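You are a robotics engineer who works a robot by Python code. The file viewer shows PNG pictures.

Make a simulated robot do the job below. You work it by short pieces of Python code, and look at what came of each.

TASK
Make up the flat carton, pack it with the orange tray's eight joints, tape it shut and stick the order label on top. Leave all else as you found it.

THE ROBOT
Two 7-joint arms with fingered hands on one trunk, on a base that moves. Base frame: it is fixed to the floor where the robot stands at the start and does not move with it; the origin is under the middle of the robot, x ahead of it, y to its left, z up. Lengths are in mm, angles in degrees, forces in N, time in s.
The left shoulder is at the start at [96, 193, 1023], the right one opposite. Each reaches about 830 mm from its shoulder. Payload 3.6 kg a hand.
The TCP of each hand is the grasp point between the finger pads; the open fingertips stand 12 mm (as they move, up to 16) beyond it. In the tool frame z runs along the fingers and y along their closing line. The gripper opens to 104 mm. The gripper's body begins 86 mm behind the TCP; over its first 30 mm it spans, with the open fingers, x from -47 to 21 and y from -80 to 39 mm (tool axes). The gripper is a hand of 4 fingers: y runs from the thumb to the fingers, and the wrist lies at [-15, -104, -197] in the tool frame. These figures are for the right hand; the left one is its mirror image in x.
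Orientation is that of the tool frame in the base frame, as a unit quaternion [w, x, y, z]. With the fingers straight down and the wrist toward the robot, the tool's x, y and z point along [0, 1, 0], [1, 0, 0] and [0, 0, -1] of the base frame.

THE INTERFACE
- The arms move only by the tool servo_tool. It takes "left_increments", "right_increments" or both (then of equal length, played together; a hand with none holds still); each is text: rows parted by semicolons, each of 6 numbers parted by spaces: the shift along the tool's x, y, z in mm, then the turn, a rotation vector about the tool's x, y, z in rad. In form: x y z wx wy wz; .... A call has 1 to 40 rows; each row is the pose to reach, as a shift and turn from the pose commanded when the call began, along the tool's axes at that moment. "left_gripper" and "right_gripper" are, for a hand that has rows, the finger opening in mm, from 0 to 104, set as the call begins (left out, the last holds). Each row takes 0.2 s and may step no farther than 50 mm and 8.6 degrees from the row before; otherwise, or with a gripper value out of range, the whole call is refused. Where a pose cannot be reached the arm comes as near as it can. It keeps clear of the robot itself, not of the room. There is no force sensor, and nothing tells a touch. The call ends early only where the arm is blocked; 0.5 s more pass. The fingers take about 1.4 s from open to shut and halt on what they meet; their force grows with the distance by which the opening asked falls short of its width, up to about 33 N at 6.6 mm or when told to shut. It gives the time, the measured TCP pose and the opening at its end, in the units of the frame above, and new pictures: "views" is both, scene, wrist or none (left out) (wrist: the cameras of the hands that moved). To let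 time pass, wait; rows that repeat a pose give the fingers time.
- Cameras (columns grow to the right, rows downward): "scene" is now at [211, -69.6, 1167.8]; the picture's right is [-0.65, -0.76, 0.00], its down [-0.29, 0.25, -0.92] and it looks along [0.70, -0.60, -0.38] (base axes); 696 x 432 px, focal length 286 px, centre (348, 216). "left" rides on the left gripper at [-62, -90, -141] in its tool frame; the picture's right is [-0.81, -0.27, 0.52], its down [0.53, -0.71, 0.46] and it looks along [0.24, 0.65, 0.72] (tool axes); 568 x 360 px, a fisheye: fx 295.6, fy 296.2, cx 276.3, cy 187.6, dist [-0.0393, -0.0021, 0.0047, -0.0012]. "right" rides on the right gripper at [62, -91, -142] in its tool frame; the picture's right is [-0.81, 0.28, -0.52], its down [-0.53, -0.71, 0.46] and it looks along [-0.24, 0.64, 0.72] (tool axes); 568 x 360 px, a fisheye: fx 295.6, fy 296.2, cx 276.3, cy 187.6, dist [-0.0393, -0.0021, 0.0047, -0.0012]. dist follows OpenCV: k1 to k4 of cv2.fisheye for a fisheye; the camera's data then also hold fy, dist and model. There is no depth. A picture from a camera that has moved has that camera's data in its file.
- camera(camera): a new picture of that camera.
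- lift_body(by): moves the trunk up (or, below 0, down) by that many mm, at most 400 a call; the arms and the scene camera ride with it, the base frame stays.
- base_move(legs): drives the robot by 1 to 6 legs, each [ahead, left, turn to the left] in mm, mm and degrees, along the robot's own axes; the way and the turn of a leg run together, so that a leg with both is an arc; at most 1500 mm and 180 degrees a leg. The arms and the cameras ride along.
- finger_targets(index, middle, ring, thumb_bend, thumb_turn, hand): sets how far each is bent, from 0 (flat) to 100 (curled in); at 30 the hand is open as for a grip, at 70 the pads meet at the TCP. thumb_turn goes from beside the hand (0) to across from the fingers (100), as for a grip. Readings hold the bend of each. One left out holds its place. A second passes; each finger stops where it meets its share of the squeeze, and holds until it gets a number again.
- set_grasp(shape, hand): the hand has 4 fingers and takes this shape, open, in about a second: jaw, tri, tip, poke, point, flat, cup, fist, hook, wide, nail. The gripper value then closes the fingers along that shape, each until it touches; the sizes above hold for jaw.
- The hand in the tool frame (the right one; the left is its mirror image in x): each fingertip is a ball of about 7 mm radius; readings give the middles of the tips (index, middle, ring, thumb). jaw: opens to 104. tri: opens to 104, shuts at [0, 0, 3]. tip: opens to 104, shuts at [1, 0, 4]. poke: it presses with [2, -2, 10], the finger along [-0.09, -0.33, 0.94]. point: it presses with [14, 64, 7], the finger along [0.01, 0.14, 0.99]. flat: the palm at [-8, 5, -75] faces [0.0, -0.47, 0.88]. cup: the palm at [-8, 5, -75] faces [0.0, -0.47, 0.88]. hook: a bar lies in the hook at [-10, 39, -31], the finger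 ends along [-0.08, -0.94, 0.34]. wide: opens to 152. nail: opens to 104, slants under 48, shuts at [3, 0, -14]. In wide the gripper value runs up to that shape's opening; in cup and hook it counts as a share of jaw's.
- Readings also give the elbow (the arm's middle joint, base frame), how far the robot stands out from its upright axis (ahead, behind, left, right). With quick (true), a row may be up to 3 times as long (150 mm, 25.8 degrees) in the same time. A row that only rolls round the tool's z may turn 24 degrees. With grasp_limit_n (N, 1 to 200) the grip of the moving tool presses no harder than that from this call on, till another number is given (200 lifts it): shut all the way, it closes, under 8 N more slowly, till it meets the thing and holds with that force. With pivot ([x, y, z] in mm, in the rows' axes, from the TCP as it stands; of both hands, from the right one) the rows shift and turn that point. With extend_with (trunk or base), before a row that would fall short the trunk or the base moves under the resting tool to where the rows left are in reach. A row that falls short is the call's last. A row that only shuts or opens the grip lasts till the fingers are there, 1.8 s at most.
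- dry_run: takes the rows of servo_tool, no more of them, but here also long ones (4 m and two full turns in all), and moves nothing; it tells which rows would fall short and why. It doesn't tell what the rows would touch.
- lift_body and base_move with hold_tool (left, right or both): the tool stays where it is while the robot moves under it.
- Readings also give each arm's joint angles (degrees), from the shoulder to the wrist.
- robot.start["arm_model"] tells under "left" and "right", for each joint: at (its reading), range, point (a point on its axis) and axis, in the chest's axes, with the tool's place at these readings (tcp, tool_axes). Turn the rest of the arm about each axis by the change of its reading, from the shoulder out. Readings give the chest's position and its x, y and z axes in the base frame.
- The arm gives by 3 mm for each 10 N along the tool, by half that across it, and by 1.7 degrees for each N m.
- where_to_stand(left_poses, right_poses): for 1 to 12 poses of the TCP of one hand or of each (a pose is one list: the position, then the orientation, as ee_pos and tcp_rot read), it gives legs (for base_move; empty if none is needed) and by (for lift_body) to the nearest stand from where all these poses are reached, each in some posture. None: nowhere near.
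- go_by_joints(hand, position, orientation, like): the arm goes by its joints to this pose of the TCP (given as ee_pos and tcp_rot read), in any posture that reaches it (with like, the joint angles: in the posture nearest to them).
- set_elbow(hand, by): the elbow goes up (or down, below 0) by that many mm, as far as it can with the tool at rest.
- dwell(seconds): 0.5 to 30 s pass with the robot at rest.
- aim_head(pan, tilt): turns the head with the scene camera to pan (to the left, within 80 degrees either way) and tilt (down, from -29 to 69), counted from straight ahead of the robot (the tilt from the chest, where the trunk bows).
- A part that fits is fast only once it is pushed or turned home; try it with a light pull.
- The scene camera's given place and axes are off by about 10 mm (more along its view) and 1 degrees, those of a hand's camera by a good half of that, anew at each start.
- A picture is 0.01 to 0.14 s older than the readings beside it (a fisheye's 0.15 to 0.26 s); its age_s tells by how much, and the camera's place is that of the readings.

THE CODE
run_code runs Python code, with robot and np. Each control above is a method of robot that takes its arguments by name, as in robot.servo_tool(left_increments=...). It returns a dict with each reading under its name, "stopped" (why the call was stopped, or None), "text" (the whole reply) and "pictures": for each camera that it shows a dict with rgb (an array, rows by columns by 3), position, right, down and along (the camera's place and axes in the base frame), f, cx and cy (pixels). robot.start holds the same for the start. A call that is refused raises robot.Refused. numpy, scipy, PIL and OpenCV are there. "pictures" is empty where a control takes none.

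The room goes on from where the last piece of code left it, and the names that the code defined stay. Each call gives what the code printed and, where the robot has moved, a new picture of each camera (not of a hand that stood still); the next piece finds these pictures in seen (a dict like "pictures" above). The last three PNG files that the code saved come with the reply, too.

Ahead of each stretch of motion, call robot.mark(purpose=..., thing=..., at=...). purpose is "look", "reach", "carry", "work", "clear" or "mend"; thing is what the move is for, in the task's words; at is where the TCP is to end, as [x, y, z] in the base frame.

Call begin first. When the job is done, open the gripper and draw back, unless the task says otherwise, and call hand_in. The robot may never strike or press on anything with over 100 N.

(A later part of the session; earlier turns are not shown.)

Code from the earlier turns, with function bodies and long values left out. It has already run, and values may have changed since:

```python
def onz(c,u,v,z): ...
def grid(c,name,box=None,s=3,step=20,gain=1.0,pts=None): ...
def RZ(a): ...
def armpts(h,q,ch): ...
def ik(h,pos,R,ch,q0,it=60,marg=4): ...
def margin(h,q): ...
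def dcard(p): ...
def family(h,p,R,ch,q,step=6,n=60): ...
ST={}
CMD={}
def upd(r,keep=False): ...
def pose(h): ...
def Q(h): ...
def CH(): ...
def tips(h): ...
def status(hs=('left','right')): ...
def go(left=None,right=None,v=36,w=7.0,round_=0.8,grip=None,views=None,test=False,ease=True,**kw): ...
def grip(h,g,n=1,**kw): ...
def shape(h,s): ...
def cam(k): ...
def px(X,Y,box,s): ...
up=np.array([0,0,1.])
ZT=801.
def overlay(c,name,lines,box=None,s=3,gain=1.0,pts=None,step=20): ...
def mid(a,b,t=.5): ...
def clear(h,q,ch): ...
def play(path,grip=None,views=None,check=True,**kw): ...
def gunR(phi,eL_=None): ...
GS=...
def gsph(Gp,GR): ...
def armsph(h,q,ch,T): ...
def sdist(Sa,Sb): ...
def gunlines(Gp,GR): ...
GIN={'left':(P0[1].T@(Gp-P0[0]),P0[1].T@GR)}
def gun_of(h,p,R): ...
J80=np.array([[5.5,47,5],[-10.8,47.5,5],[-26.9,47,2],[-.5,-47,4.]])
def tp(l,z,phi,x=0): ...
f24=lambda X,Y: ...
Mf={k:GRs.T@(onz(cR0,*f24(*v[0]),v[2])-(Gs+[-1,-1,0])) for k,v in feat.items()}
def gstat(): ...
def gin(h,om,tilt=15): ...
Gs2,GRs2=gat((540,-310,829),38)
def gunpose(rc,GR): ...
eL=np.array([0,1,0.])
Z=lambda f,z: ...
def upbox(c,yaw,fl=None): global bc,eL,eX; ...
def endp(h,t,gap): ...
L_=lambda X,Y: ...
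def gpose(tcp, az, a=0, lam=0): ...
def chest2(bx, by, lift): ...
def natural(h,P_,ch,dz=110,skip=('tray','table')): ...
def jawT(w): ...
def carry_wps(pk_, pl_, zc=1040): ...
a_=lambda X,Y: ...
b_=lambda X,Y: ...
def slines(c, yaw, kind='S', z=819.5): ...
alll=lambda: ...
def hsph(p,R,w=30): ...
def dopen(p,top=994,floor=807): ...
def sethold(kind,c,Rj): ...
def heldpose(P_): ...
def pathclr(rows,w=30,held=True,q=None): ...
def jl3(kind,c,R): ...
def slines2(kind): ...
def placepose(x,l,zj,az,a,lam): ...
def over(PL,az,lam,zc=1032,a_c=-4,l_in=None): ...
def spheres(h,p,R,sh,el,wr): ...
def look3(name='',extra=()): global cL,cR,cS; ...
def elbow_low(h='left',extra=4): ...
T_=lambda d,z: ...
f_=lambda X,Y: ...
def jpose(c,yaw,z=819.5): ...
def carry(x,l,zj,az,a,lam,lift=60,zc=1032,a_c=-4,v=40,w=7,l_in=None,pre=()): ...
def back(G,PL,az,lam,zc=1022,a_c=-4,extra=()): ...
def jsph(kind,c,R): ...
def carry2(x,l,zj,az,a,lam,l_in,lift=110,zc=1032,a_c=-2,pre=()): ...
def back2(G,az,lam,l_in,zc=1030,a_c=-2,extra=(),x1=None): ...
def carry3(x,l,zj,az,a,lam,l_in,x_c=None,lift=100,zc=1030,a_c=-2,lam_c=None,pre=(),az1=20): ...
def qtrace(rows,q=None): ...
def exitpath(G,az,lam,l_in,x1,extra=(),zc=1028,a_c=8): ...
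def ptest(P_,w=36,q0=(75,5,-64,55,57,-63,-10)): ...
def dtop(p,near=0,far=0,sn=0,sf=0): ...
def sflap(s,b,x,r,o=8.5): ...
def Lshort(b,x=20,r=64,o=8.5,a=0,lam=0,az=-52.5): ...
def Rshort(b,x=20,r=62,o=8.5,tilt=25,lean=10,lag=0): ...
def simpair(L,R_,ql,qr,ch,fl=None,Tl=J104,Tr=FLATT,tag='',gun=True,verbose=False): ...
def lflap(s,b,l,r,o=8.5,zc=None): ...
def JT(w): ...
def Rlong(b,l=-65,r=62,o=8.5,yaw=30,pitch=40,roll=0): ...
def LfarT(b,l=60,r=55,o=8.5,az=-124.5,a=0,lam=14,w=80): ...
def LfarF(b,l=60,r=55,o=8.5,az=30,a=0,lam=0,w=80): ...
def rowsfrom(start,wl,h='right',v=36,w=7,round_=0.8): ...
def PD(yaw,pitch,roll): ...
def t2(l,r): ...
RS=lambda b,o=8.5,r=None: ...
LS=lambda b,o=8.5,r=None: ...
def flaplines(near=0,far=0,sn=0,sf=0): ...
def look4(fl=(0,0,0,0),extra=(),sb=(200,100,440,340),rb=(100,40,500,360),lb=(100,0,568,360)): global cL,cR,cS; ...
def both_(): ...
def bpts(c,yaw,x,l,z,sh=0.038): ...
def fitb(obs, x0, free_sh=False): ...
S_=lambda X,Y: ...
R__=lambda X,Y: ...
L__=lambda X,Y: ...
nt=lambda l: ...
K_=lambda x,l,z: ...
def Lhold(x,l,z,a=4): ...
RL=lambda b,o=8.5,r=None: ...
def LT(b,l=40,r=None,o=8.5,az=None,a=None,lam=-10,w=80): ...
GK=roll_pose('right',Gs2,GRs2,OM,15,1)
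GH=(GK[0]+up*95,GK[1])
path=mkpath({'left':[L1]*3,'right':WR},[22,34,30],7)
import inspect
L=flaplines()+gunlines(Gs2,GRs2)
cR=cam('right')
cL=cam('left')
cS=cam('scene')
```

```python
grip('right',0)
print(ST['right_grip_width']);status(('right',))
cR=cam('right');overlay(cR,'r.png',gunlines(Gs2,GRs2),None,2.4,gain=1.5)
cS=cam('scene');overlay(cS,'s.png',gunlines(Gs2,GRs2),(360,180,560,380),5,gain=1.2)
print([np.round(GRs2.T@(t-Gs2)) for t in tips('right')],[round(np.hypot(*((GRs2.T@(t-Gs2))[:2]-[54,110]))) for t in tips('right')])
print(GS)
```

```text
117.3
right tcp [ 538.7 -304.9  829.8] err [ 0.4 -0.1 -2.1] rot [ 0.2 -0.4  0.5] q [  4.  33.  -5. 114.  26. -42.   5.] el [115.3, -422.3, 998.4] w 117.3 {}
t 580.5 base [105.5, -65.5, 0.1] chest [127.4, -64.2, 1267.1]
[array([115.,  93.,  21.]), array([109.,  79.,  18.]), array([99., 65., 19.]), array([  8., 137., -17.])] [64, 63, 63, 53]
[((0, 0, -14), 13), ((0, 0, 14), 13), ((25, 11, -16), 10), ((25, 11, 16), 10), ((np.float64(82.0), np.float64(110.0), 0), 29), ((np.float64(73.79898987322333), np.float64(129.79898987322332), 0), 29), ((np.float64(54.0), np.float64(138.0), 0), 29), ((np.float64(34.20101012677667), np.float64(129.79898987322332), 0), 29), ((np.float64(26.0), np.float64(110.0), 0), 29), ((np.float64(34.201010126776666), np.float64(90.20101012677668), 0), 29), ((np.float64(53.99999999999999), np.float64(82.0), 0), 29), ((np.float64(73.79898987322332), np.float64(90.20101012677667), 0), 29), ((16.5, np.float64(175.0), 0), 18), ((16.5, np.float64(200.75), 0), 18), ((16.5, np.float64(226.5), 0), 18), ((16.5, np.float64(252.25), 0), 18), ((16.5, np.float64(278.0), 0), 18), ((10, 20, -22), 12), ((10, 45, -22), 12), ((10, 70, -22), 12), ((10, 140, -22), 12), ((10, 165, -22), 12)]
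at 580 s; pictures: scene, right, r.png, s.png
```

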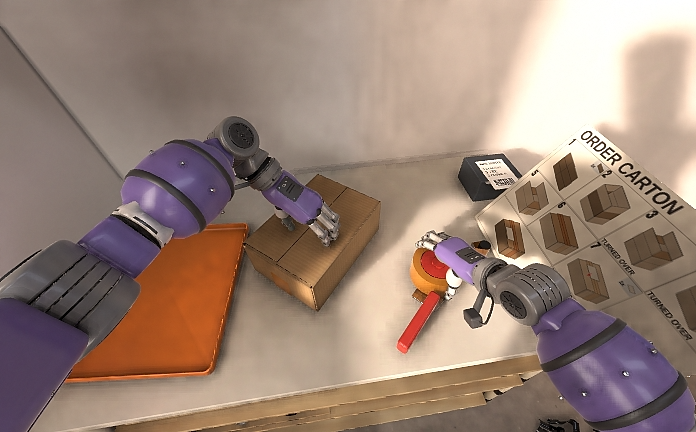

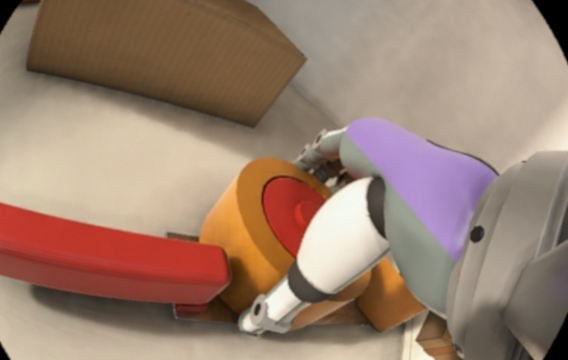

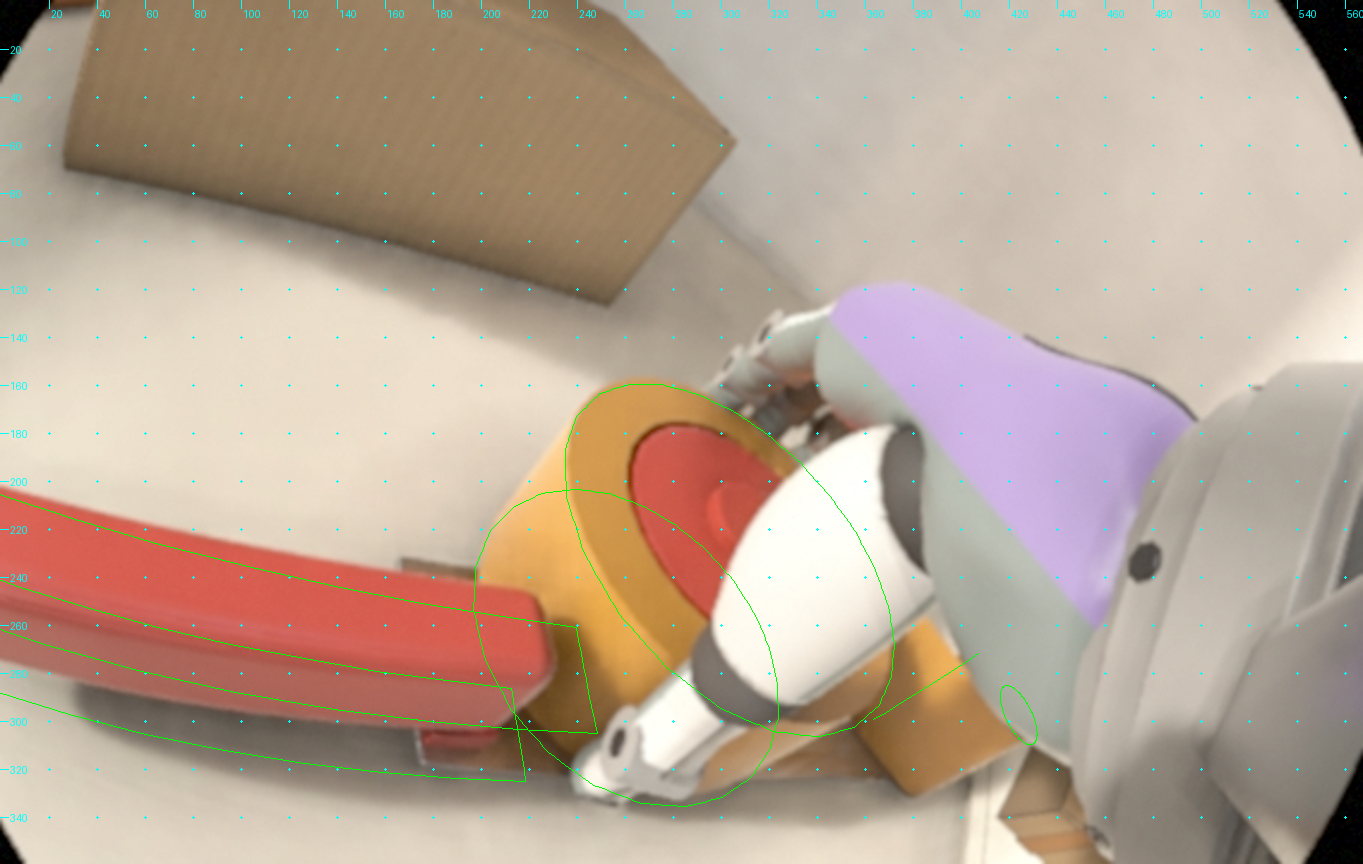

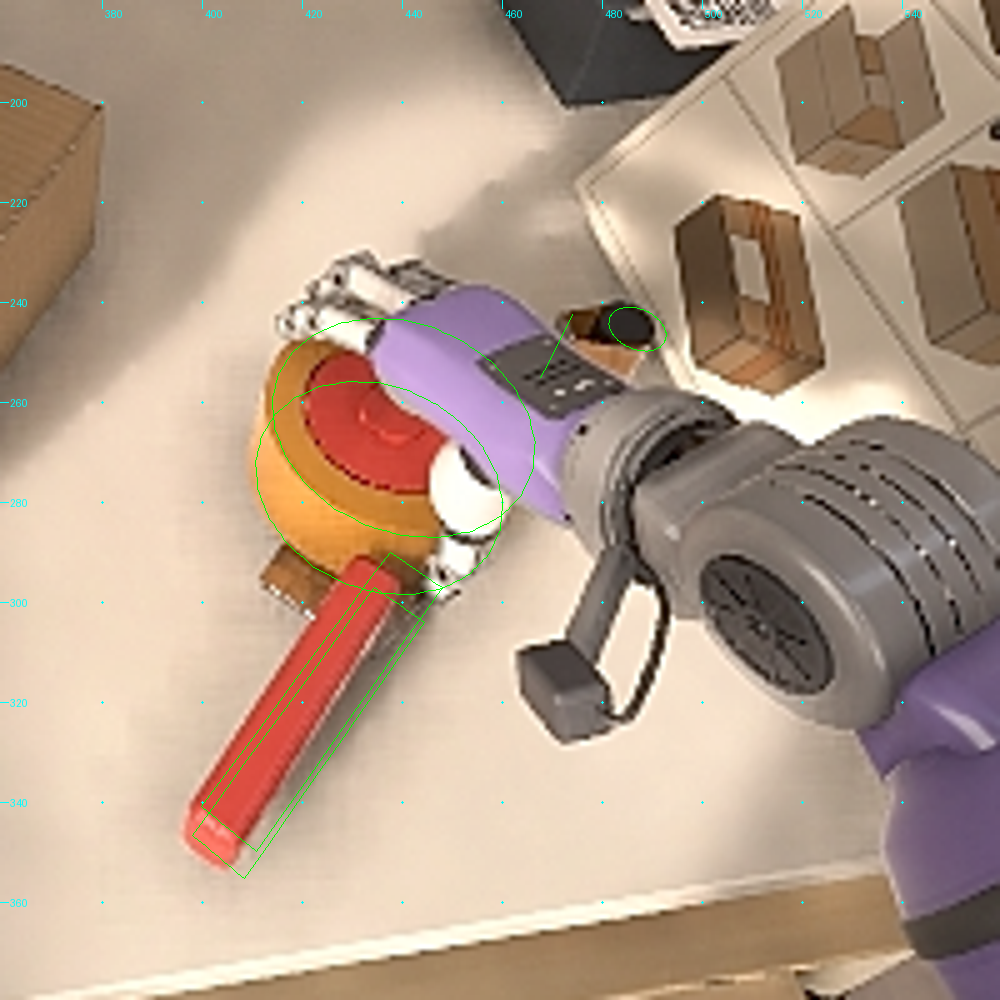

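```python
for nm,uv,n in(('h4',(522,592),14),('pl',(421,763),-26),('hnear_u5',(553,662),14),('rolltop',(640,378),25),('rollleft',(566,470),25)):
    p=onz(cR,*f24(*uv),829+n);print(nm,np.round(GRs2.T@(p-Gs2),1))
b=(360,180,560,380)
for nm,uv,n in(('roller',(631,325),25),('hend',(187,828),15),('hend2',(232,850),15),('hub',(385,418),30)):
    p=onz(cS,*px(*uv,b,5),829+n);print(nm,np.round(GRs2.T@(p-Gs2),1))
grid(cR,'r.png',(150,130,440,350),5,gain=1.6)
```

```text
h4 [ 35.8 171.3  14. ]
pl [ 11.5 181.2 -26. ]
hnear_u5 [ 20.6 166.6  14. ]
rolltop [105.4 132.2  25. ]
rollleft [ 61.9 162.9  25. ]
roller [ 3.  -0.2 25. ]
hend [ 27.8 301.1  15. ]
hend2 [ 11.7 296.8  15. ]
hub [ 59.3 116.6  30. ]
at 580 s; pictures: r.png
```

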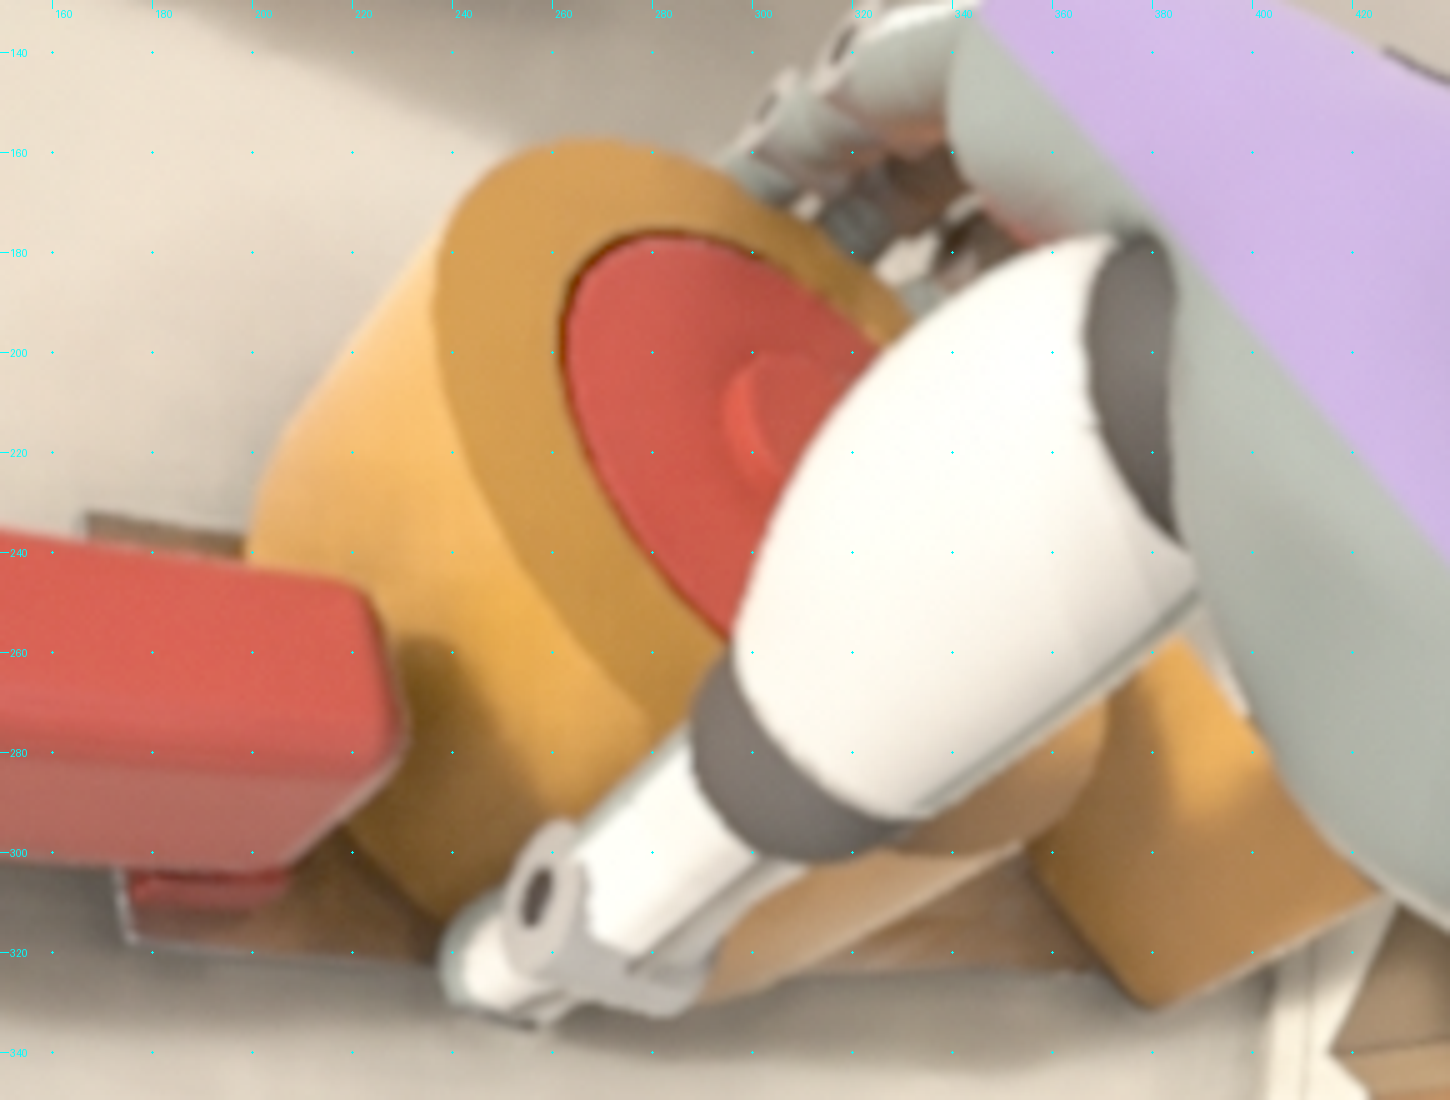

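```python
Gs3=Gs2+GRs2@np.array([3.5,1.5,0]);GRs3=GRs2@RZ(-1.0)
Pn=pose('right');GIN['right']=(Pn[1].T@(Gs3-Pn[0]),Pn[1].T@GRs3);eR=np.zeros(3);ZTOP=904.5
WT=np.array([Pn[1].T@(t-Pn[0]) for t in tips('right')]);print(np.round(WT))
SH=(90,90,90,90)
def simtape(L,R_,ql,qr,ch,Tl=J80,tag='',verbose=False,thr=45,gun=True):
    n=max(len(L),len(R_));W={}
    def put(k,v,i,nm=''):
        if v<W.get(k,(999,))[0]: W[k]=(round(v),i,nm)
    for i in range(n):
        c_=ch[i] if isinstance(ch,list) else ch
        if L: ql,e=ik('left',*L[min(i,len(L)-1)],c_,ql,it=25,marg=1);put('-eL',-e,i)
        if R_: qr,e=ik('right',*R_[min(i,len(R_)-1)],c_,qr,it=25,marg=1);put('-eR',-e,i)
        put('mL',margin('left',ql),i);put('mR',margin('right',qr),i)
        Sl=armsph('left',ql,c_,Tl);Sr=armsph('right',qr,c_,WT);d=sdist(Sl,Sr);put('LR',d[0],i,d[1]+'/'+d[2])
        if gun:
            A=armpts('right',qr,c_);Gg=gsph(*gun_of('right',A[0],A[1]));d=sdist(Gg,Sl);put('gunL',d[0],i,d[2])
            put('gunbox',min(dtop(c,*SH)-r for c,r,_ in Gg[4:17]),i);put('rollerbox',min(dtop(c,*SH)-r for c,r,_ in Gg[:4]+Gg[17:]),i)
            put('guncard',min(dcard(c)-r for c,r,_ in Gg),i);put('guntab',min(c[2]-r-ZT for c,r,_ in Gg) if i>2 else 999,i);put('gunwall',min(972+.028*c[1]-c[0]-r for c,r,_ in Gg),i)
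        for h,q,S in(('left',ql,Sl),('right',qr,Sr)):
            for k,v in clear(h,q,c_).items(): put(h[0]+k,v[0],i,v[1])
            v=min((dtop(c,*SH)-r,nm) for c,r,nm in S if nm!='fing');put(h[0]+'box',v[0],i,v[1])
            v=min((dtop(c,*SH)-r,nm) for c,r,nm in S if nm=='fing');put(h[0]+'fing',v[0],i,v[1])
        if verbose: print(i,np.round(ql),np.round(qr))
    print(tag,{k:v for k,v in W.items() if v[0]<thr and not(k[0]=='-' and v[0]>-1)},'\n    L',np.round(ql),np.round(armpts('left',ql,c_)[3]),'R',np.round(qr),np.round(armpts('right',qr,c_)[3]));return ql,qr
ch235=CH();ch168=chest2(105.5,-65.5,168);print(ch235,chest2(105.5,-65.5,235),ch168)
XS=3
pre=tp(-172,858,106,XS);preH=(pre[0]+up*67,pre[1])
g1=gunpose(Gs3+GRs3@[54,110,0]+up*70,GRs3)
m=mid(g1,preH,.55);g2=(m[0]+up*45-eL*25,m[1])
R1=rowsfrom(CMD['right'],[g1,g2,preH],v=34,w=7)
ql,qr=simtape([pose('left')],R1,Q('left'),Q('right'),ch235,tag='lift',verbose=False);print(len(R1))
chs=[chest2(105.5,-65.5,l) for l in np.linspace(235,168,6)]
ql,qr=simtape([pose('left')],[(preH[0]-up*d,preH[1]) for d in np.linspace(0,67,6)],ql,qr,chs,tag='lower')
K1=[tp(-143,858,106,XS),tp(-143,907,100,XS),tp(-122,915,93,XS),tp(-85,915,89,XS)]
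R2=rowsfrom(pre,K1,v=15)
ql,qr=simtape([pose('left')],R2,ql,qr,ch168,tag='wall');ql1,qr1=ql,qr
```

```text
[[  5.  66.  -3.]
 [-11.  65.  -0.]
 [-28.  62.  -2.]
 [  0. -55.   3.]]
(array([ 127.4,  -64.2, 1267.1]), array([[ 1. ,  0. ,  0.3],
       [ 0. ,  1. ,  0. ],
       [-0.3,  0. ,  1. ]])) (array([ 126.5,  -63.9, 1266.2]), array([[ 1. ,  0. ,  0.3],
       [ 0. ,  1. ,  0. ],
       [-0.3,  0. ,  1. ]])) (array([ 155.1,  -63.5, 1194.6]), array([[ 0.9,  0. ,  0.4],
       [ 0. ,  1. ,  0. ],
       [-0.4,  0. ,  0.9]]))
lift {'mL': (28, 0, ''), 'mR': (10, 21, ''), 'rollerbox': (29, 19, ''), 'guncard': (43, 0, ''), 'lfing': (-4, 0, 'fing')} 
    L [ 78.  14. -57.  56.  90. -87. -97.] [ 422.  182. 1121.] R [ 59. -13.  22.  73.  -5. -51.  94.] [ 367. -197. 1046.]
22
lower {'mL': (23, 5, ''), 'mR': (9, 5, ''), 'rollerbox': (27, 5, ''), 'lfing': (-4, 0, 'fing'), 'guntab': (44, 5, '')} 
    L [ 87.  20. -53.  73.  92. -92. -83.] [ 446.  211. 1056.] R [ 62. -14.  21.  83.  -4. -56.  94.] [ 375. -189.  956.]
wall {'mL': (23, 13, ''), 'mR': (1, 8, ''), 'rollerbox': (-8, 7, ''), 'lfing': (-4, 0, 'fing')} 
    L [ 87.  20. -53.  73.  92. -92. -83.] [ 446.  211. 1056.] R [ 46. -22.   2. 110. -19. -55.  98.] [ 297. -140.  922.]
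at 580 s; pictures: none, as the robot has not moved
```

```python
KT=[tp(-143,858,106,XS),tp(-143,907,100,XS),tp(-122,915,93,XS),tp(0,915,80,XS),tp(122,915,63,XS),tp(143,899,46,XS),tp(143,850,44,XS),tp(144,849,61,XS),tp(175,860,61,XS)]
RT=rowsfrom(pre,KT,v=22)
q0,e=ik('right',*pre,ch168,np.array([57,11,-11,88,6,-58,129.]))
for q in sorted(family('right',*pre,ch168,q0,step=12,n=7),key=lambda q:q[1]):
    qq=q.copy();mm=(99,0);em=0;W={}
    for i,P_ in enumerate(RT):
        qq,e=ik('right',*P_,ch168,qq,it=25,marg=1);em=max(em,e);m_=margin('right',qq)
        if m_<mm[0]: mm=(round(m_),i)
        for k,v in clear('right',qq,ch168).items(): W[k]=min(W.get(k,999),v[0])
    print(np.round(q),np.round(armpts('right',q,ch168)[3]),'->',np.round(qq),np.round(armpts('right',qq,ch168)[3]),mm,round(em,1),{k:v for k,v in W.items() if v<60})
```

```text
[ 66. -21.  31.  82.  -7. -55.  84.] [ 381. -158.  973.] -> [   9.  -16.  -51.  106. -106.  -49.  159.] [ 105. -147.  900.] (1, 0) 0.5 {}
[ 63. -17.  24.  83.  -5. -56.  91.] [ 377. -178.  961.] -> [   9.  -16.  -51.  106. -106.  -49.  159.] [ 105. -147.  900.] (1, 3) 0.5 {}
[ 61. -11.  17.  83.  -3. -56.  98.] [ 373. -203.  951.] -> [   9.  -16.  -51.  106. -106.  -49.  159.] [ 105. -147.  900.] (1, 8) 0.5 {}
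[ 60.  -6.  10.  83.  -0. -56. 105.] [ 370. -229.  944.] -> [   9.  -16.  -51.  106. -106.  -49.  159.] [ 105. -147.  900.] (1, 12) 0.5 {}
[ 60.  -0.   3.  83.   2. -56. 113.] [ 368. -257.  941.] -> [  12.  -14.  -53.  106. -102.  -53.  158.] [ 119. -158.  893.] (5, 17) 0.5 {}
[ 60.   6.  -4.  83.   5. -56. 120.] [ 368. -284.  942.] -> [ 20.  -9. -59. 106. -95. -62. 156.] [ 153. -181.  882.] (9, 25) 0.4 {}
[ 60.  11. -11.  82.   7. -55. 128.] [ 369. -311.  947.] -> [ 27.  -5. -65. 106. -89. -70. 156.] [ 189. -201.  878.] (11, 25) 0.4 {}
[ 62.  17. -18.  82.   9. -54. 135.] [ 371. -337.  957.] -> [ 34.  -3. -71. 106. -84. -79. 156.] [ 224. -215.  879.] (12, 26) 0.4 {'table': 59}
[ 64.  22. -26.  82.  11. -53. 142.] [ 374. -360.  969.] -> [ 41.  -0. -76. 106. -78. -86. 158.] [ 258. -225.  886.] (11, 26) 0.4 {'table': 55}
[ 67.  26. -34.  82.  13. -52. 149.] [ 378. -380.  984.] -> [ 48.   1. -82. 106. -73. -93. 159.] [ 290. -232.  896.] (10, 27) 0.5 {'table': 52}
[ 70.  30. -42.  82.  15. -51. 156.] [ 383. -397. 1001.] -> [  54.    1.  -88.  106.  -68. -100.  162.] [ 320. -235.  910.] (8, 27) 0.5 {'table': 52}
[ 75.  34. -50.  82.  16. -49. 163.] [ 388. -411. 1019.] -> [  61.    1.  -93.  106.  -63. -106.  165.] [ 348. -234.  927.] (3, 8) 0.5 {'table': 54}
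[ 79.  37. -58.  82.  17. -48. 169.] [ 394. -422. 1038.] -> [  63.    1.  -95.  106.  -61. -108.  166.] [ 356. -234.  933.] (1, 1) 0.5 {'table': 55}
at 580 s; pictures: none, as the robot has not moved
```

```python
def track(h,rows,q,ch):
    mm=99;W={}
    for i,P_ in enumerate(rows):
        c_=ch[i] if isinstance(ch,list) else ch
        q,e=ik(h,*P_,c_,q,it=25,marg=1);mm=min(mm,margin(h,q) if e<1 else -e)
        for k,v in clear(h,q,c_).items(): W[k]=min(W.get(k,999),v[0])
    return q,round(mm),{k:v for k,v in W.items() if v<60}
LOW=[(preH[0]-up*d,preH[1]) for d in np.linspace(0,67,6)]
for q in sorted(family('right',*pose('right'),ch235,Q('right'),step=10,n=6),key=lambda q:q[1]):
    q1,m1,W1=track('right',R1,q,ch235);q2,m2,W2=track('right',LOW,q1,chs)
    print(np.round(q),np.round(armpts('right',q,ch235)[3]),'->',np.round(q1),np.round(armpts('right',q1,ch235)[3]),m1,W1,np.round(armpts('right',q2,ch168)[3]))
# other paths: turn first near the body, then move out
for rc in ([520,-300,1010],[480,-300,1030],[560,-330,1020],[600,-330,1020],[520,-260,1030]):
    gq=gunpose(rc,gunR(106));m=mid(g1,gq,.5)
    R1b=rowsfrom(CMD['right'],[g1,gq,preH],v=34,w=7)
    q1,m1,W1=track('right',R1b,Q('right'),ch235);print(rc,len(R1b),np.round(q1),np.round(armpts('right',q1,ch235)[3]),m1,W1)
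```

```text
[  8.   1.  18. 114.  32. -59. -35.] [ 120. -270.  949.] -> [ 64. -22.  39.  73. -10. -49.  80.] [ 376. -157. 1072.] 1 {} [ 382. -154.  976.]
[  6.   6.  14. 114.  32. -56. -29.] [ 113. -298.  952.] -> [ 64. -22.  39.  73. -10. -49.  80.] [ 376. -157. 1072.] 1 {} [ 382. -154.  976.]
[  5.  12.  10. 114.  32. -53. -22.] [ 108. -326.  958.] -> [ 64. -22.  39.  73. -10. -49.  80.] [ 376. -157. 1072.] 1 {} [ 382. -154.  976.]
[  4.  17.   6. 114.  31. -50. -16.] [ 105. -353.  966.] -> [ 63. -21.  36.  73.  -9. -49.  82.] [ 374. -162. 1068.] 2 {} [ 382. -154.  976.]
[  4.  23.   2. 114.  30. -47.  -9.] [ 105. -379.  975.] -> [ 61. -18.  32.  73.  -8. -50.  86.] [ 371. -173. 1060.] 5 {} [ 380. -162.  970.]
[  4.  28.  -1. 114.  29. -44.  -2.] [ 108. -403.  986.] -> [ 60. -16.  27.  73.  -6. -50.  90.] [ 369. -184. 1052.] 7 {} [ 377. -175.  962.]
[  4.  33.  -5. 114.  26. -42.   5.] [ 111. -425.  999.] -> [ 59. -13.  22.  73.  -5. -51.  94.] [ 367. -197. 1046.] 10 {} [ 375. -189.  956.]
[  5.  38.  -9. 114.  24. -39.  12.] [ 118. -444. 1011.] -> [ 58. -10.  18.  73.  -3. -51.  98.] [ 365. -210. 1041.] 13 {} [ 373. -203.  950.]
[  6.  42. -13. 114.  21. -37.  19.] [ 126. -461. 1024.] -> [ 57.  -7.  13.  73.  -2. -51. 102.] [ 363. -223. 1037.] 16 {} [ 371. -218.  946.]
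[  8.  46. -17. 114.  18. -36.  26.] [ 134. -476. 1037.] -> [ 56.  -5.   9.  73.  -0. -51. 106.] [ 362. -237. 1034.] 18 {} [ 369. -234.  943.]
[ 10.  50. -22. 114.  15. -35.  33.] [ 143. -489. 1050.] -> [ 56.  -2.   5.  73.   1. -51. 111.] [ 361. -251. 1033.] 21 {} [ 368. -249.  941.]
[ 12.  53. -26. 114.  12. -34.  40.] [ 152. -499. 1063.] -> [ 56.   1.   1.  73.   3. -51. 115.] [ 360. -265. 1032.] 21 {'card': 53} [ 368. -265.  940.]
[ 15.  56. -31. 114.   8. -33.  47.] [ 162. -508. 1075.] -> [ 56.   4.  -4.  73.   4. -51. 119.] [ 360. -279. 1033.] 21 {'card': 47} [ 368. -281.  941.]
[520, -300, 1010] 32 [ 58. -12.  20.  73.  -4. -51.  96.] [ 366. -203. 1044.] 1 {}
[480, -300, 1030] 33 [ 56.  -3.   7.  73.   1. -51. 109.] [ 361. -244. 1033.] -31 {}
[560, -330, 1020] 31 [ 58. -11.  18.  73.  -3. -51.  98.] [ 365. -209. 1041.] 8 {}
[600, -330, 1020] 30 [ 58. -11.  19.  73.  -4. -51.  97.] [ 365. -207. 1042.] 11 {}
[520, -260, 1030] 32 [ 57. -10.  17.  73.  -3. -51.  99.] [ 364. -213. 1040.] -18 {}
at 580 s; pictures: none, as the robot has not moved
```

```python
qT,e=ik('right',*preH,ch235,np.array([57,13,-15,73,7,-50,130.]));print(np.round(qT),np.round(armpts('right',qT,ch235)[3]))
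q2,m2,W2=track('right',LOW,qT,chs);print(np.round(q2),np.round(armpts('right',q2,ch168)[3]))
for dz in (70,110):
    g1=gunpose(Gs3+GRs3@[54,110,0]+up*dz,GRs3)
    qa,m_,W_=track('right',rowsfrom(CMD['right'],[g1]),Q('right'),ch235);print(dz,np.round(qa))
    Sl=armsph('left',Q('left'),ch235,J80)
    for t in np.linspace(0,1,9):
        q=qa*(1-t)+qT*t;A=armpts('right',q,ch235);G_=gun_of('right',A[0],A[1]);Gg=gsph(*G_)
        print(np.round(A[0]),'roller',np.round(G_[0]),'tab',round(min(c[2]-r-ZT for c,r,_ in Gg)),'card',round(min(dcard(c)-r for c,r,_ in Gg)),'box',round(min(dtop(c,*SH)-r for c,r,_ in Gg)),'left',sdist(Gg,Sl)[0],'hend',np.round(G_[0]+G_[1]@[16,292,0]))
```

```text
[ 57.  12. -15.  73.   8. -50. 130.] [ 362. -315. 1041.]
[ 61.  13. -14.  83.   8. -55. 130.] [ 369. -321.  950.]
70 [  6.  36.  -1. 124.  29. -53.   9.]
[ 539. -305.  900.] roller [ 567. -427.  899.] tab 64 card 72 box 105 left 157 hend [ 404. -184.  899.]
[ 577. -304.  900.] roller [ 579. -427.  874.] tab 44 card 63 box 81 left 124 hend [ 472. -160.  930.]
[ 617. -301.  905.] roller [ 595. -413.  854.] tab 27 card 70 box 52 left 69 hend [ 542. -149.  968.]
[ 658. -295.  915.] roller [ 617. -387.  841.] tab 16 card 87 box 35 left 46 hend [ 612. -149. 1011.]
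[ 699. -288.  928.] roller [ 644. -353.  837.] tab 14 card 115 box 26 left 86 hend [ 677. -160. 1055.]
[ 739. -278.  946.] roller [ 676. -313.  844.] tab 23 card 155 box 33 left 135 hend [ 735. -178. 1097.]
[ 777. -267.  968.] roller [ 711. -270.  862.] tab 43 card 200 box 32 left 163 hend [ 785. -202. 1136.]
[ 813. -256.  993.] roller [ 749. -227.  889.] tab 73 card 250 box 28 left 159 hend [ 825. -228. 1171.]
[ 845. -243. 1021.] roller [ 788. -186.  925.] tab 111 card 305 box 31 left 161 hend [ 857. -253. 1201.]
110 [  8.  39.   1. 129.  32. -60.  12.]
[ 539. -305.  940.] roller [ 567. -427.  939.] tab 104 card 91 box 109 left 157 hend [ 404. -184.  939.]
[ 578. -307.  938.] roller [ 579. -429.  910.] tab 81 card 79 box 86 left 125 hend [ 474. -162.  968.]
[ 619. -305.  940.] roller [ 596. -416.  886.] tab 60 card 83 box 64 left 75 hend [ 545. -153. 1004.]
[ 660. -301.  945.] roller [ 618. -391.  869.] tab 44 card 97 box 54 left 66 hend [ 615. -155. 1043.]
[ 701. -294.  953.] roller [ 645. -357.  861.] tab 38 card 122 box 46 left 105 hend [ 680. -168. 1082.]
[ 741. -284.  965.] roller [ 677. -316.  863.] tab 42 card 158 box 39 left 143 hend [ 737. -187. 1118.]
[ 778. -272.  981.] roller [ 713. -273.  874.] tab 56 card 202 box 35 left 168 hend [ 786. -209. 1150.]
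[ 813. -258.  999.] roller [ 750. -229.  896.] tab 79 card 251 box 30 left 159 hend [ 826. -232. 1178.]
[ 845. -243. 1021.] roller [ 788. -186.  925.] tab 111 card 305 box 31 left 161 hend [ 857. -253. 1201.]
at 580 s; pictures: none, as the robot has not moved
```

```python
g1=gunpose(Gs3+GRs3@[54,110,0]+up*70,GRs3)
for t in (.3,.45,.6):
    m=mid(g1,preH,t);g2=(m[0]+up*(50 if t>.4 else 40)-eL*20,m[1])
    Ra=rowsfrom(CMD['right'],[g1,g2],v=34,w=7);Rb=rowsfrom(g2,[preH],v=34,w=7)
    qm,m1,W1=track('right',Ra,Q('right'),ch235);el0=armpts('right',qm,ch235)[3];print(t,np.round(g2[0]),np.round(qm),np.round(el0),m1,W1)
    for q in sorted(family('right',*g2,ch235,qm,step=12,n=10),key=lambda q:q[1]):
        el=armpts('right',q,ch235)[3]
        if el[1]>el0[1]: continue
        q1,m1,W1=track('right',Rb,q,ch235);q2,m2,W2=track('right',LOW,q1,chs);e2=armpts('right',q2,ch168)[3]
        if -350<e2[1]<-290: print('   dz',round(el[2]-el0[2]),np.round(el),np.round(q),'->',np.round(q2),np.round(e2),m1,W1)
```

```text
0.3 [ 645. -300.  976.] [ 27.  24.   4. 112.  32. -65.  31.] [ 222. -386.  986.] 21 {}
   dz 103 [ 228. -505. 1088.] [ 35.  55. -26. 112.  33. -46.  66.] -> [ 60.   7.  -6.  83.   5. -56. 122.] [ 368. -290.  943.] 29 {'card': 43}
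   dz 124 [ 233. -517. 1110.] [ 40.  59. -33. 112.  31. -43.  72.] -> [ 60.  11. -11.  83.   7. -55. 128.] [ 369. -311.  947.] 32 {'card': 40}
   dz 143 [ 239. -525. 1128.] [ 45.  63. -41. 112.  29. -41.  78.] -> [ 61.  16. -17.  83.   9. -54. 133.] [ 370. -332.  954.] 32 {'card': 42}
0.45 [ 691. -291. 1004.] [ 36.  16.   6. 106.  27. -67.  43.] [ 265. -345.  985.] 21 {}
   dz 85 [ 259. -478. 1070.] [ 41.  47. -24. 106.  32. -50.  78.] -> [ 60.   9.  -8.  83.   6. -55. 124.] [ 368. -300.  944.] 31 {'card': 53}
   dz 107 [ 262. -494. 1091.] [ 45.  52. -32. 106.  32. -47.  85.] -> [ 61.  13. -14.  83.   8. -55. 130.] [ 369. -321.  950.] 35 {'card': 50}
   dz 127 [ 267. -505. 1112.] [ 50.  56. -40. 106.  31. -44.  91.] -> [ 62.  18. -20.  83.  10. -54. 137.] [ 371. -342.  959.] 36 {'card': 50}
0.6 [ 737. -281. 1022.] [ 43.   8.   9.  99.  20. -66.  56.] [ 301. -302.  992.] 21 {}
   dz 61 [ 290. -442. 1053.] [ 47.  38. -23.  99.  29. -52.  91.] -> [ 60.  10. -10.  83.   7. -55. 126.] [ 368. -307.  946.] 32 {}
   dz 81 [ 293. -461. 1073.] [ 50.  43. -30.  99.  29. -49.  98.] -> [ 61.  15. -16.  83.   8. -55. 133.] [ 370. -330.  953.] 37 {}
at 580 s; pictures: none, as the robot has not moved
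```

```python
m=mid(g1,preH,.6);g2=(m[0]+up*50-eL*20,m[1])
Ra=rowsfrom(CMD['right'],[g1,g2],v=[24,32],w=6.5)
simtape([pose('left')],Ra,Q('left'),Q('right'),ch235,tag='lift')
robot.mark(purpose='carry',thing='tape gun',at=[float(x) for x in preH[0]])
play({'right':Ra})
status(('right',));gstat()
cR=cam('right');G_=gun_of('right',*pose('right'));overlay(cR,'r.png',gunlines(*G_),None,2.4,gain=1.5)
cS=cam('scene');overlay(cS,'s.png',gunlines(*G_)+flaplines(*SH),(280,60,540,320),4,gain=1.2)
```

```text
lift {'mL': (28, 0, ''), 'mR': (21, 3, ''), 'guncard': (42, 0, ''), 'lfing': (-4, 0, 'fing')} 
    L [ 78.  14. -57.  56.  90. -87. -97.] [ 422.  182. 1121.] R [ 43.   8.   9.  99.  20. -66.  56.] [ 301. -302.  992.]
right tcp [ 737.4 -280.7 1022.6] err [0.5 0.7 0.2] rot [ 0.2 -0.4 -0.2] q [ 42.  14.   4.  99.  22. -64.  62.] el [297.7, -331.7, 995.0] w 107.4 {}
t 584.4 base [105.5, -65.5, 0.1] chest [127.9, -64.3, 1266.6]
roller [-171.  -196.1  919.8] phi 67.8 ('give x,l,z', array([0.9, 0.1, 0.2]), 'rot', array([-0.2, -0.4, -0.2])) q [ 42.  14.   4.  99.  22. -64.  62.] w 107.4
at 584 s; pictures: scene, right, r.png, s.png
```

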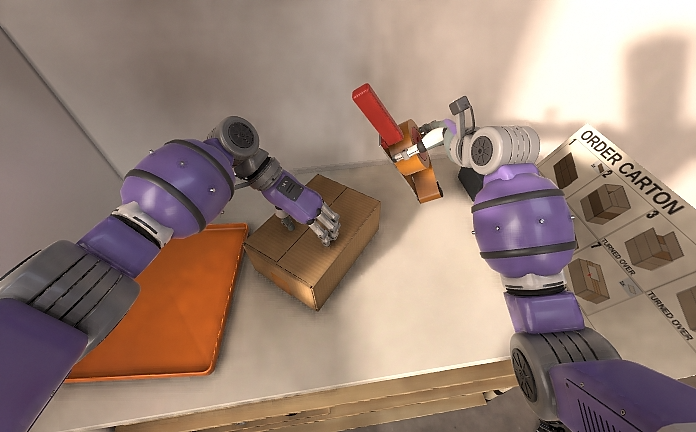

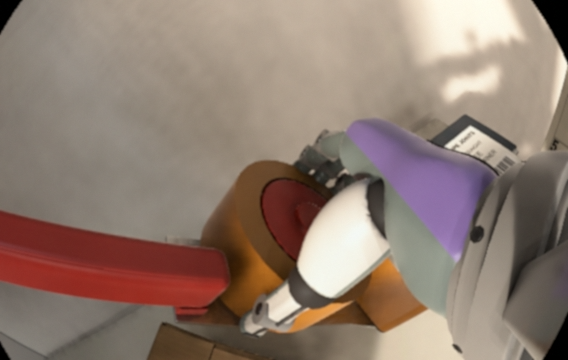

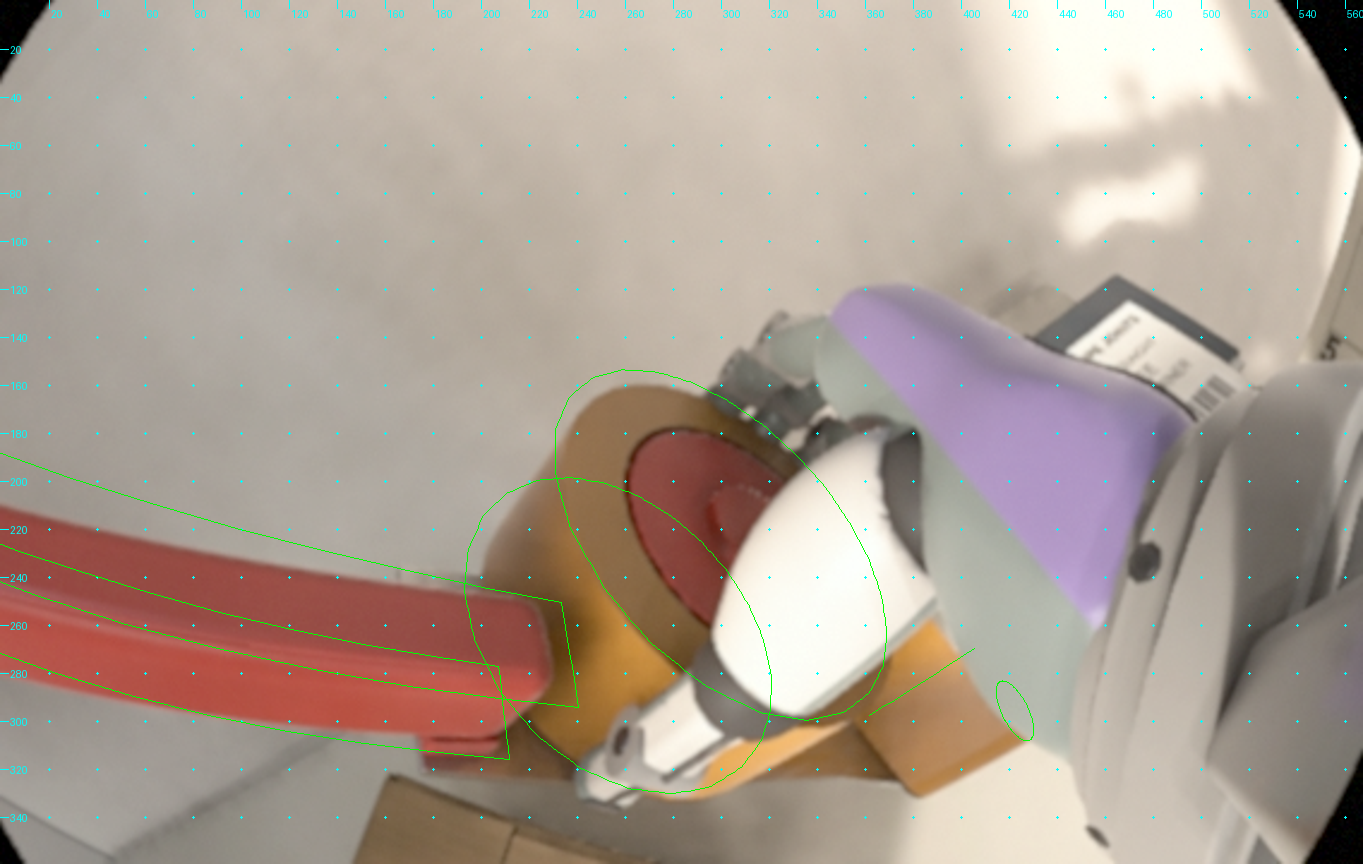

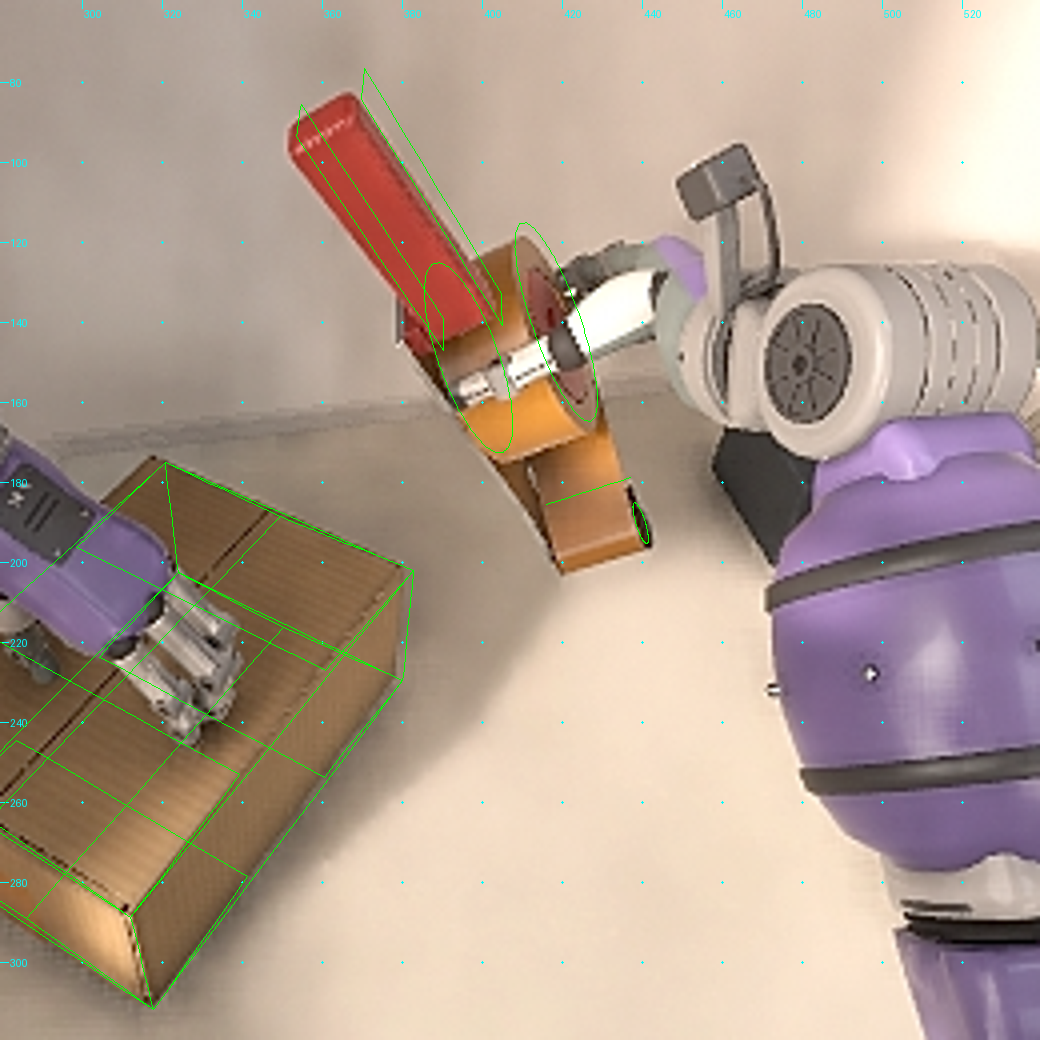

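```python
Pn=pose('right');print(np.round([Pn[1].T@(t-Pn[0]) for t in tips('right')]))
print([np.round(G_[1].T@(t-G_[0])) for t in tips('right')],[round(np.hypot(*((G_[1].T@(t-G_[0]))[:2]-[54,110]))) for t in tips('right')])
print({k:v for k,v in ST.items() if 'right' in k})
grid(cR,'r.png',(220,110,420,260),7,gain=2.0)
cL=cam('left');overlay(cL,'l.png',gunlines(*G_),(0,0,300,220),4,gain=1.4)
```

```text
[[  5.  65.  -1.]
 [-12.  64.   0.]
 [-28.  61.  -1.]
 [  0. -55.   3.]]
[array([110.,  94.,  19.]), array([102.,  79.,  18.]), array([93., 65., 17.]), array([  3., 135., -17.])] [58, 58, 60, 57]
{'right_ee_pos': [737.4, -280.7, 1022.6], 'right_tcp_rot': [-0.221, 0.813, 0.347, 0.411], 'right_grip_width': 107.4, 'right_shape': 'wide', 'right_bend': [28.0, 27.0, 29.0, 35.0, 98.0], 'right_fingertips': [[5.1, 64.9, -1.4], [-11.9, 64.0, 0.2], [-28.4, 60.9, -0.6], [0.1, -55.4, 3.4]], 'right_joint angles': [41.7, 13.7, 3.6, 99.2, 22.4, -63.8, 62.4], 'right_elbow': [297.7, -331.7, 995.0], "right joints allow a turn about the tool's z of": [140.0, -40.0]}
at 584 s; pictures: r.png, l.png
```

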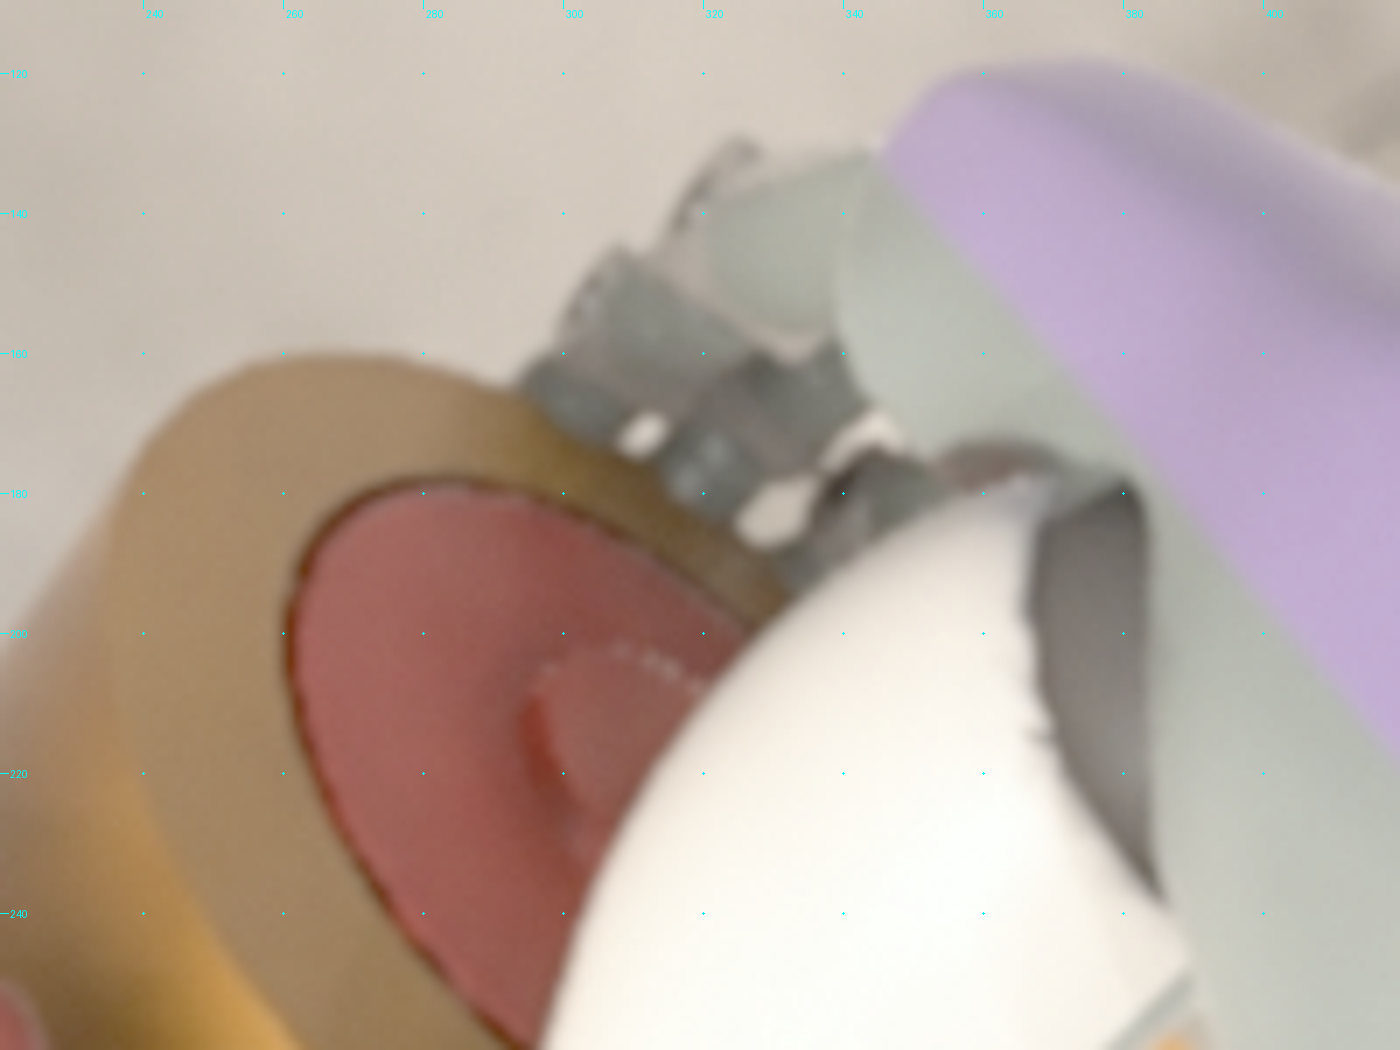

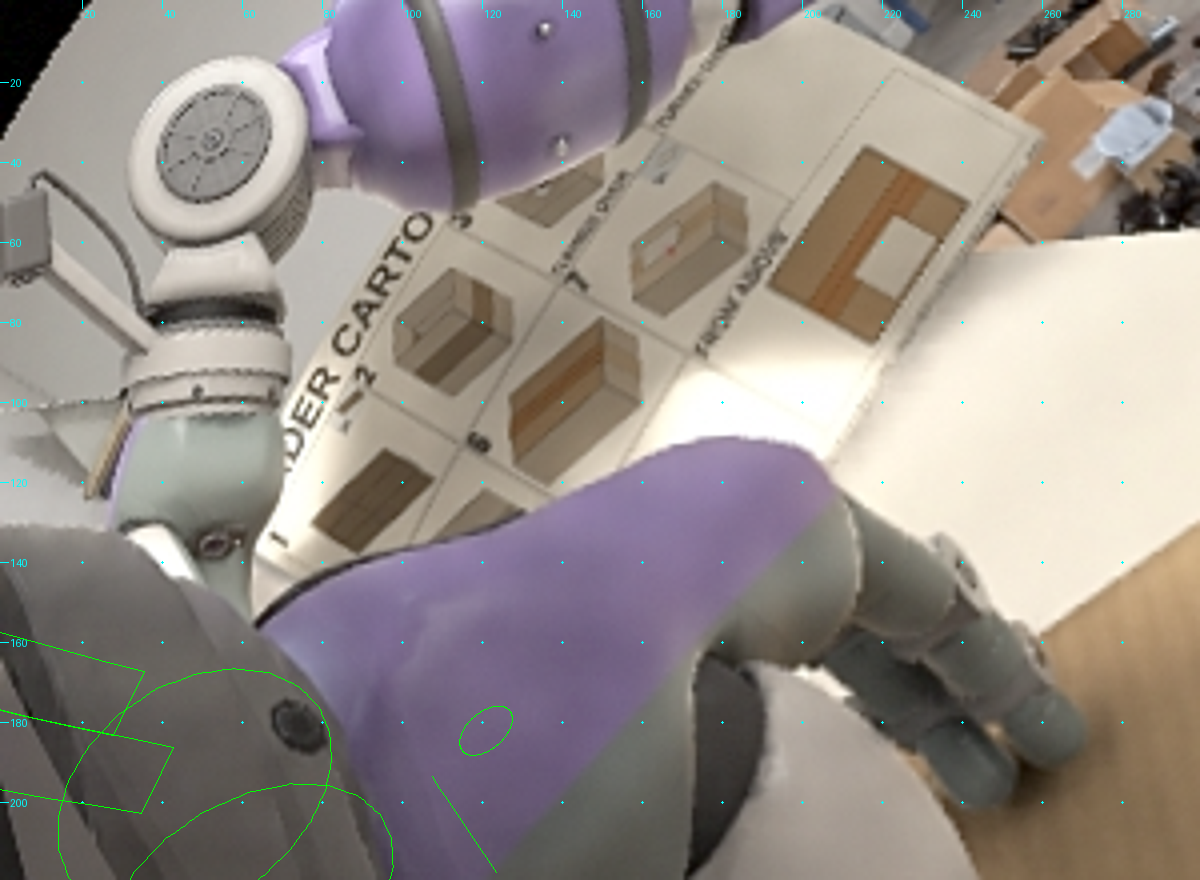

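```python
upd(robot.set_elbow(hand='right',by=66),keep=True);print(ST['right_elbow'],np.round(Q('right')))
Rb=rowsfrom(CMD['right'],[preH],v=34,w=7)
q1,m1,W1=track('right',Rb,Q('right'),CH());q2,m2,W2=track('right',LOW,q1,chs);print(np.round(q2),np.round(armpts('right',q2,ch168)[3]))
simtape([pose('left')],Rb,Q('left'),Q('right'),CH())
play({'right':Rb});status();G_=gstat()
cR=cam('right');overlay(cR,'r.png',gunlines(*G_)+flaplines(*SH),None,2.4,gain=1.7)
cS=cam('scene');overlay(cS,'s.png',gunlines(*G_)+flaplines(*SH),(240,40,500,320),4,gain=1.2)
```

```text
[291.9, -447.0, 1057.8] [ 47.  40. -24.  99.  28. -51.  93.]
[ 60.  11. -11.  83.   7. -55. 128.] [ 369. -312.  947.]
 {'mL': (28, 0, ''), 'mR': (33, 9, ''), 'rollerbox': (29, 6, ''), 'lfing': (-4, 9, 'fing')} 
    L [ 78.  15. -57.  57.  90. -87. -96.] [ 423.  183. 1119.] R [ 56.  10. -13.  74.   7. -51. 127.] [ 362. -308. 1035.]
left tcp [629.4 -46.4 916.3] err [-0.8 -2.4 14.4] rot [-0.6 -0.1 -0.2] q [ 78.  14. -57.  56.  90. -87. -96.] el [422.7, 184.5, 1120.6] w 73.0 {}
right tcp [ 845.7 -243.5 1021.7] err [ 0.6 -0.9  0.9] rot [ 0.1 -0.4 -0.1] q [ 57.  13. -16.  73.   8. -50. 131.] el [362.3, -318.4, 1039.3] w 107.4 {}
t 588.2 base [105.5, -65.5, 0.1] chest [129.6, -64.6, 1265.0]
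roller [   3.4 -173.5  925.5] phi 105.7 ('give x,l,z', array([-0.3, -1.1,  0.9]), 'rot', array([-0.3, -0.3, -0.1])) q [ 57.  13. -16.  73.   8. -50. 131.] w 107.4
at 588 s; pictures: scene, right, r.png, s.png
```

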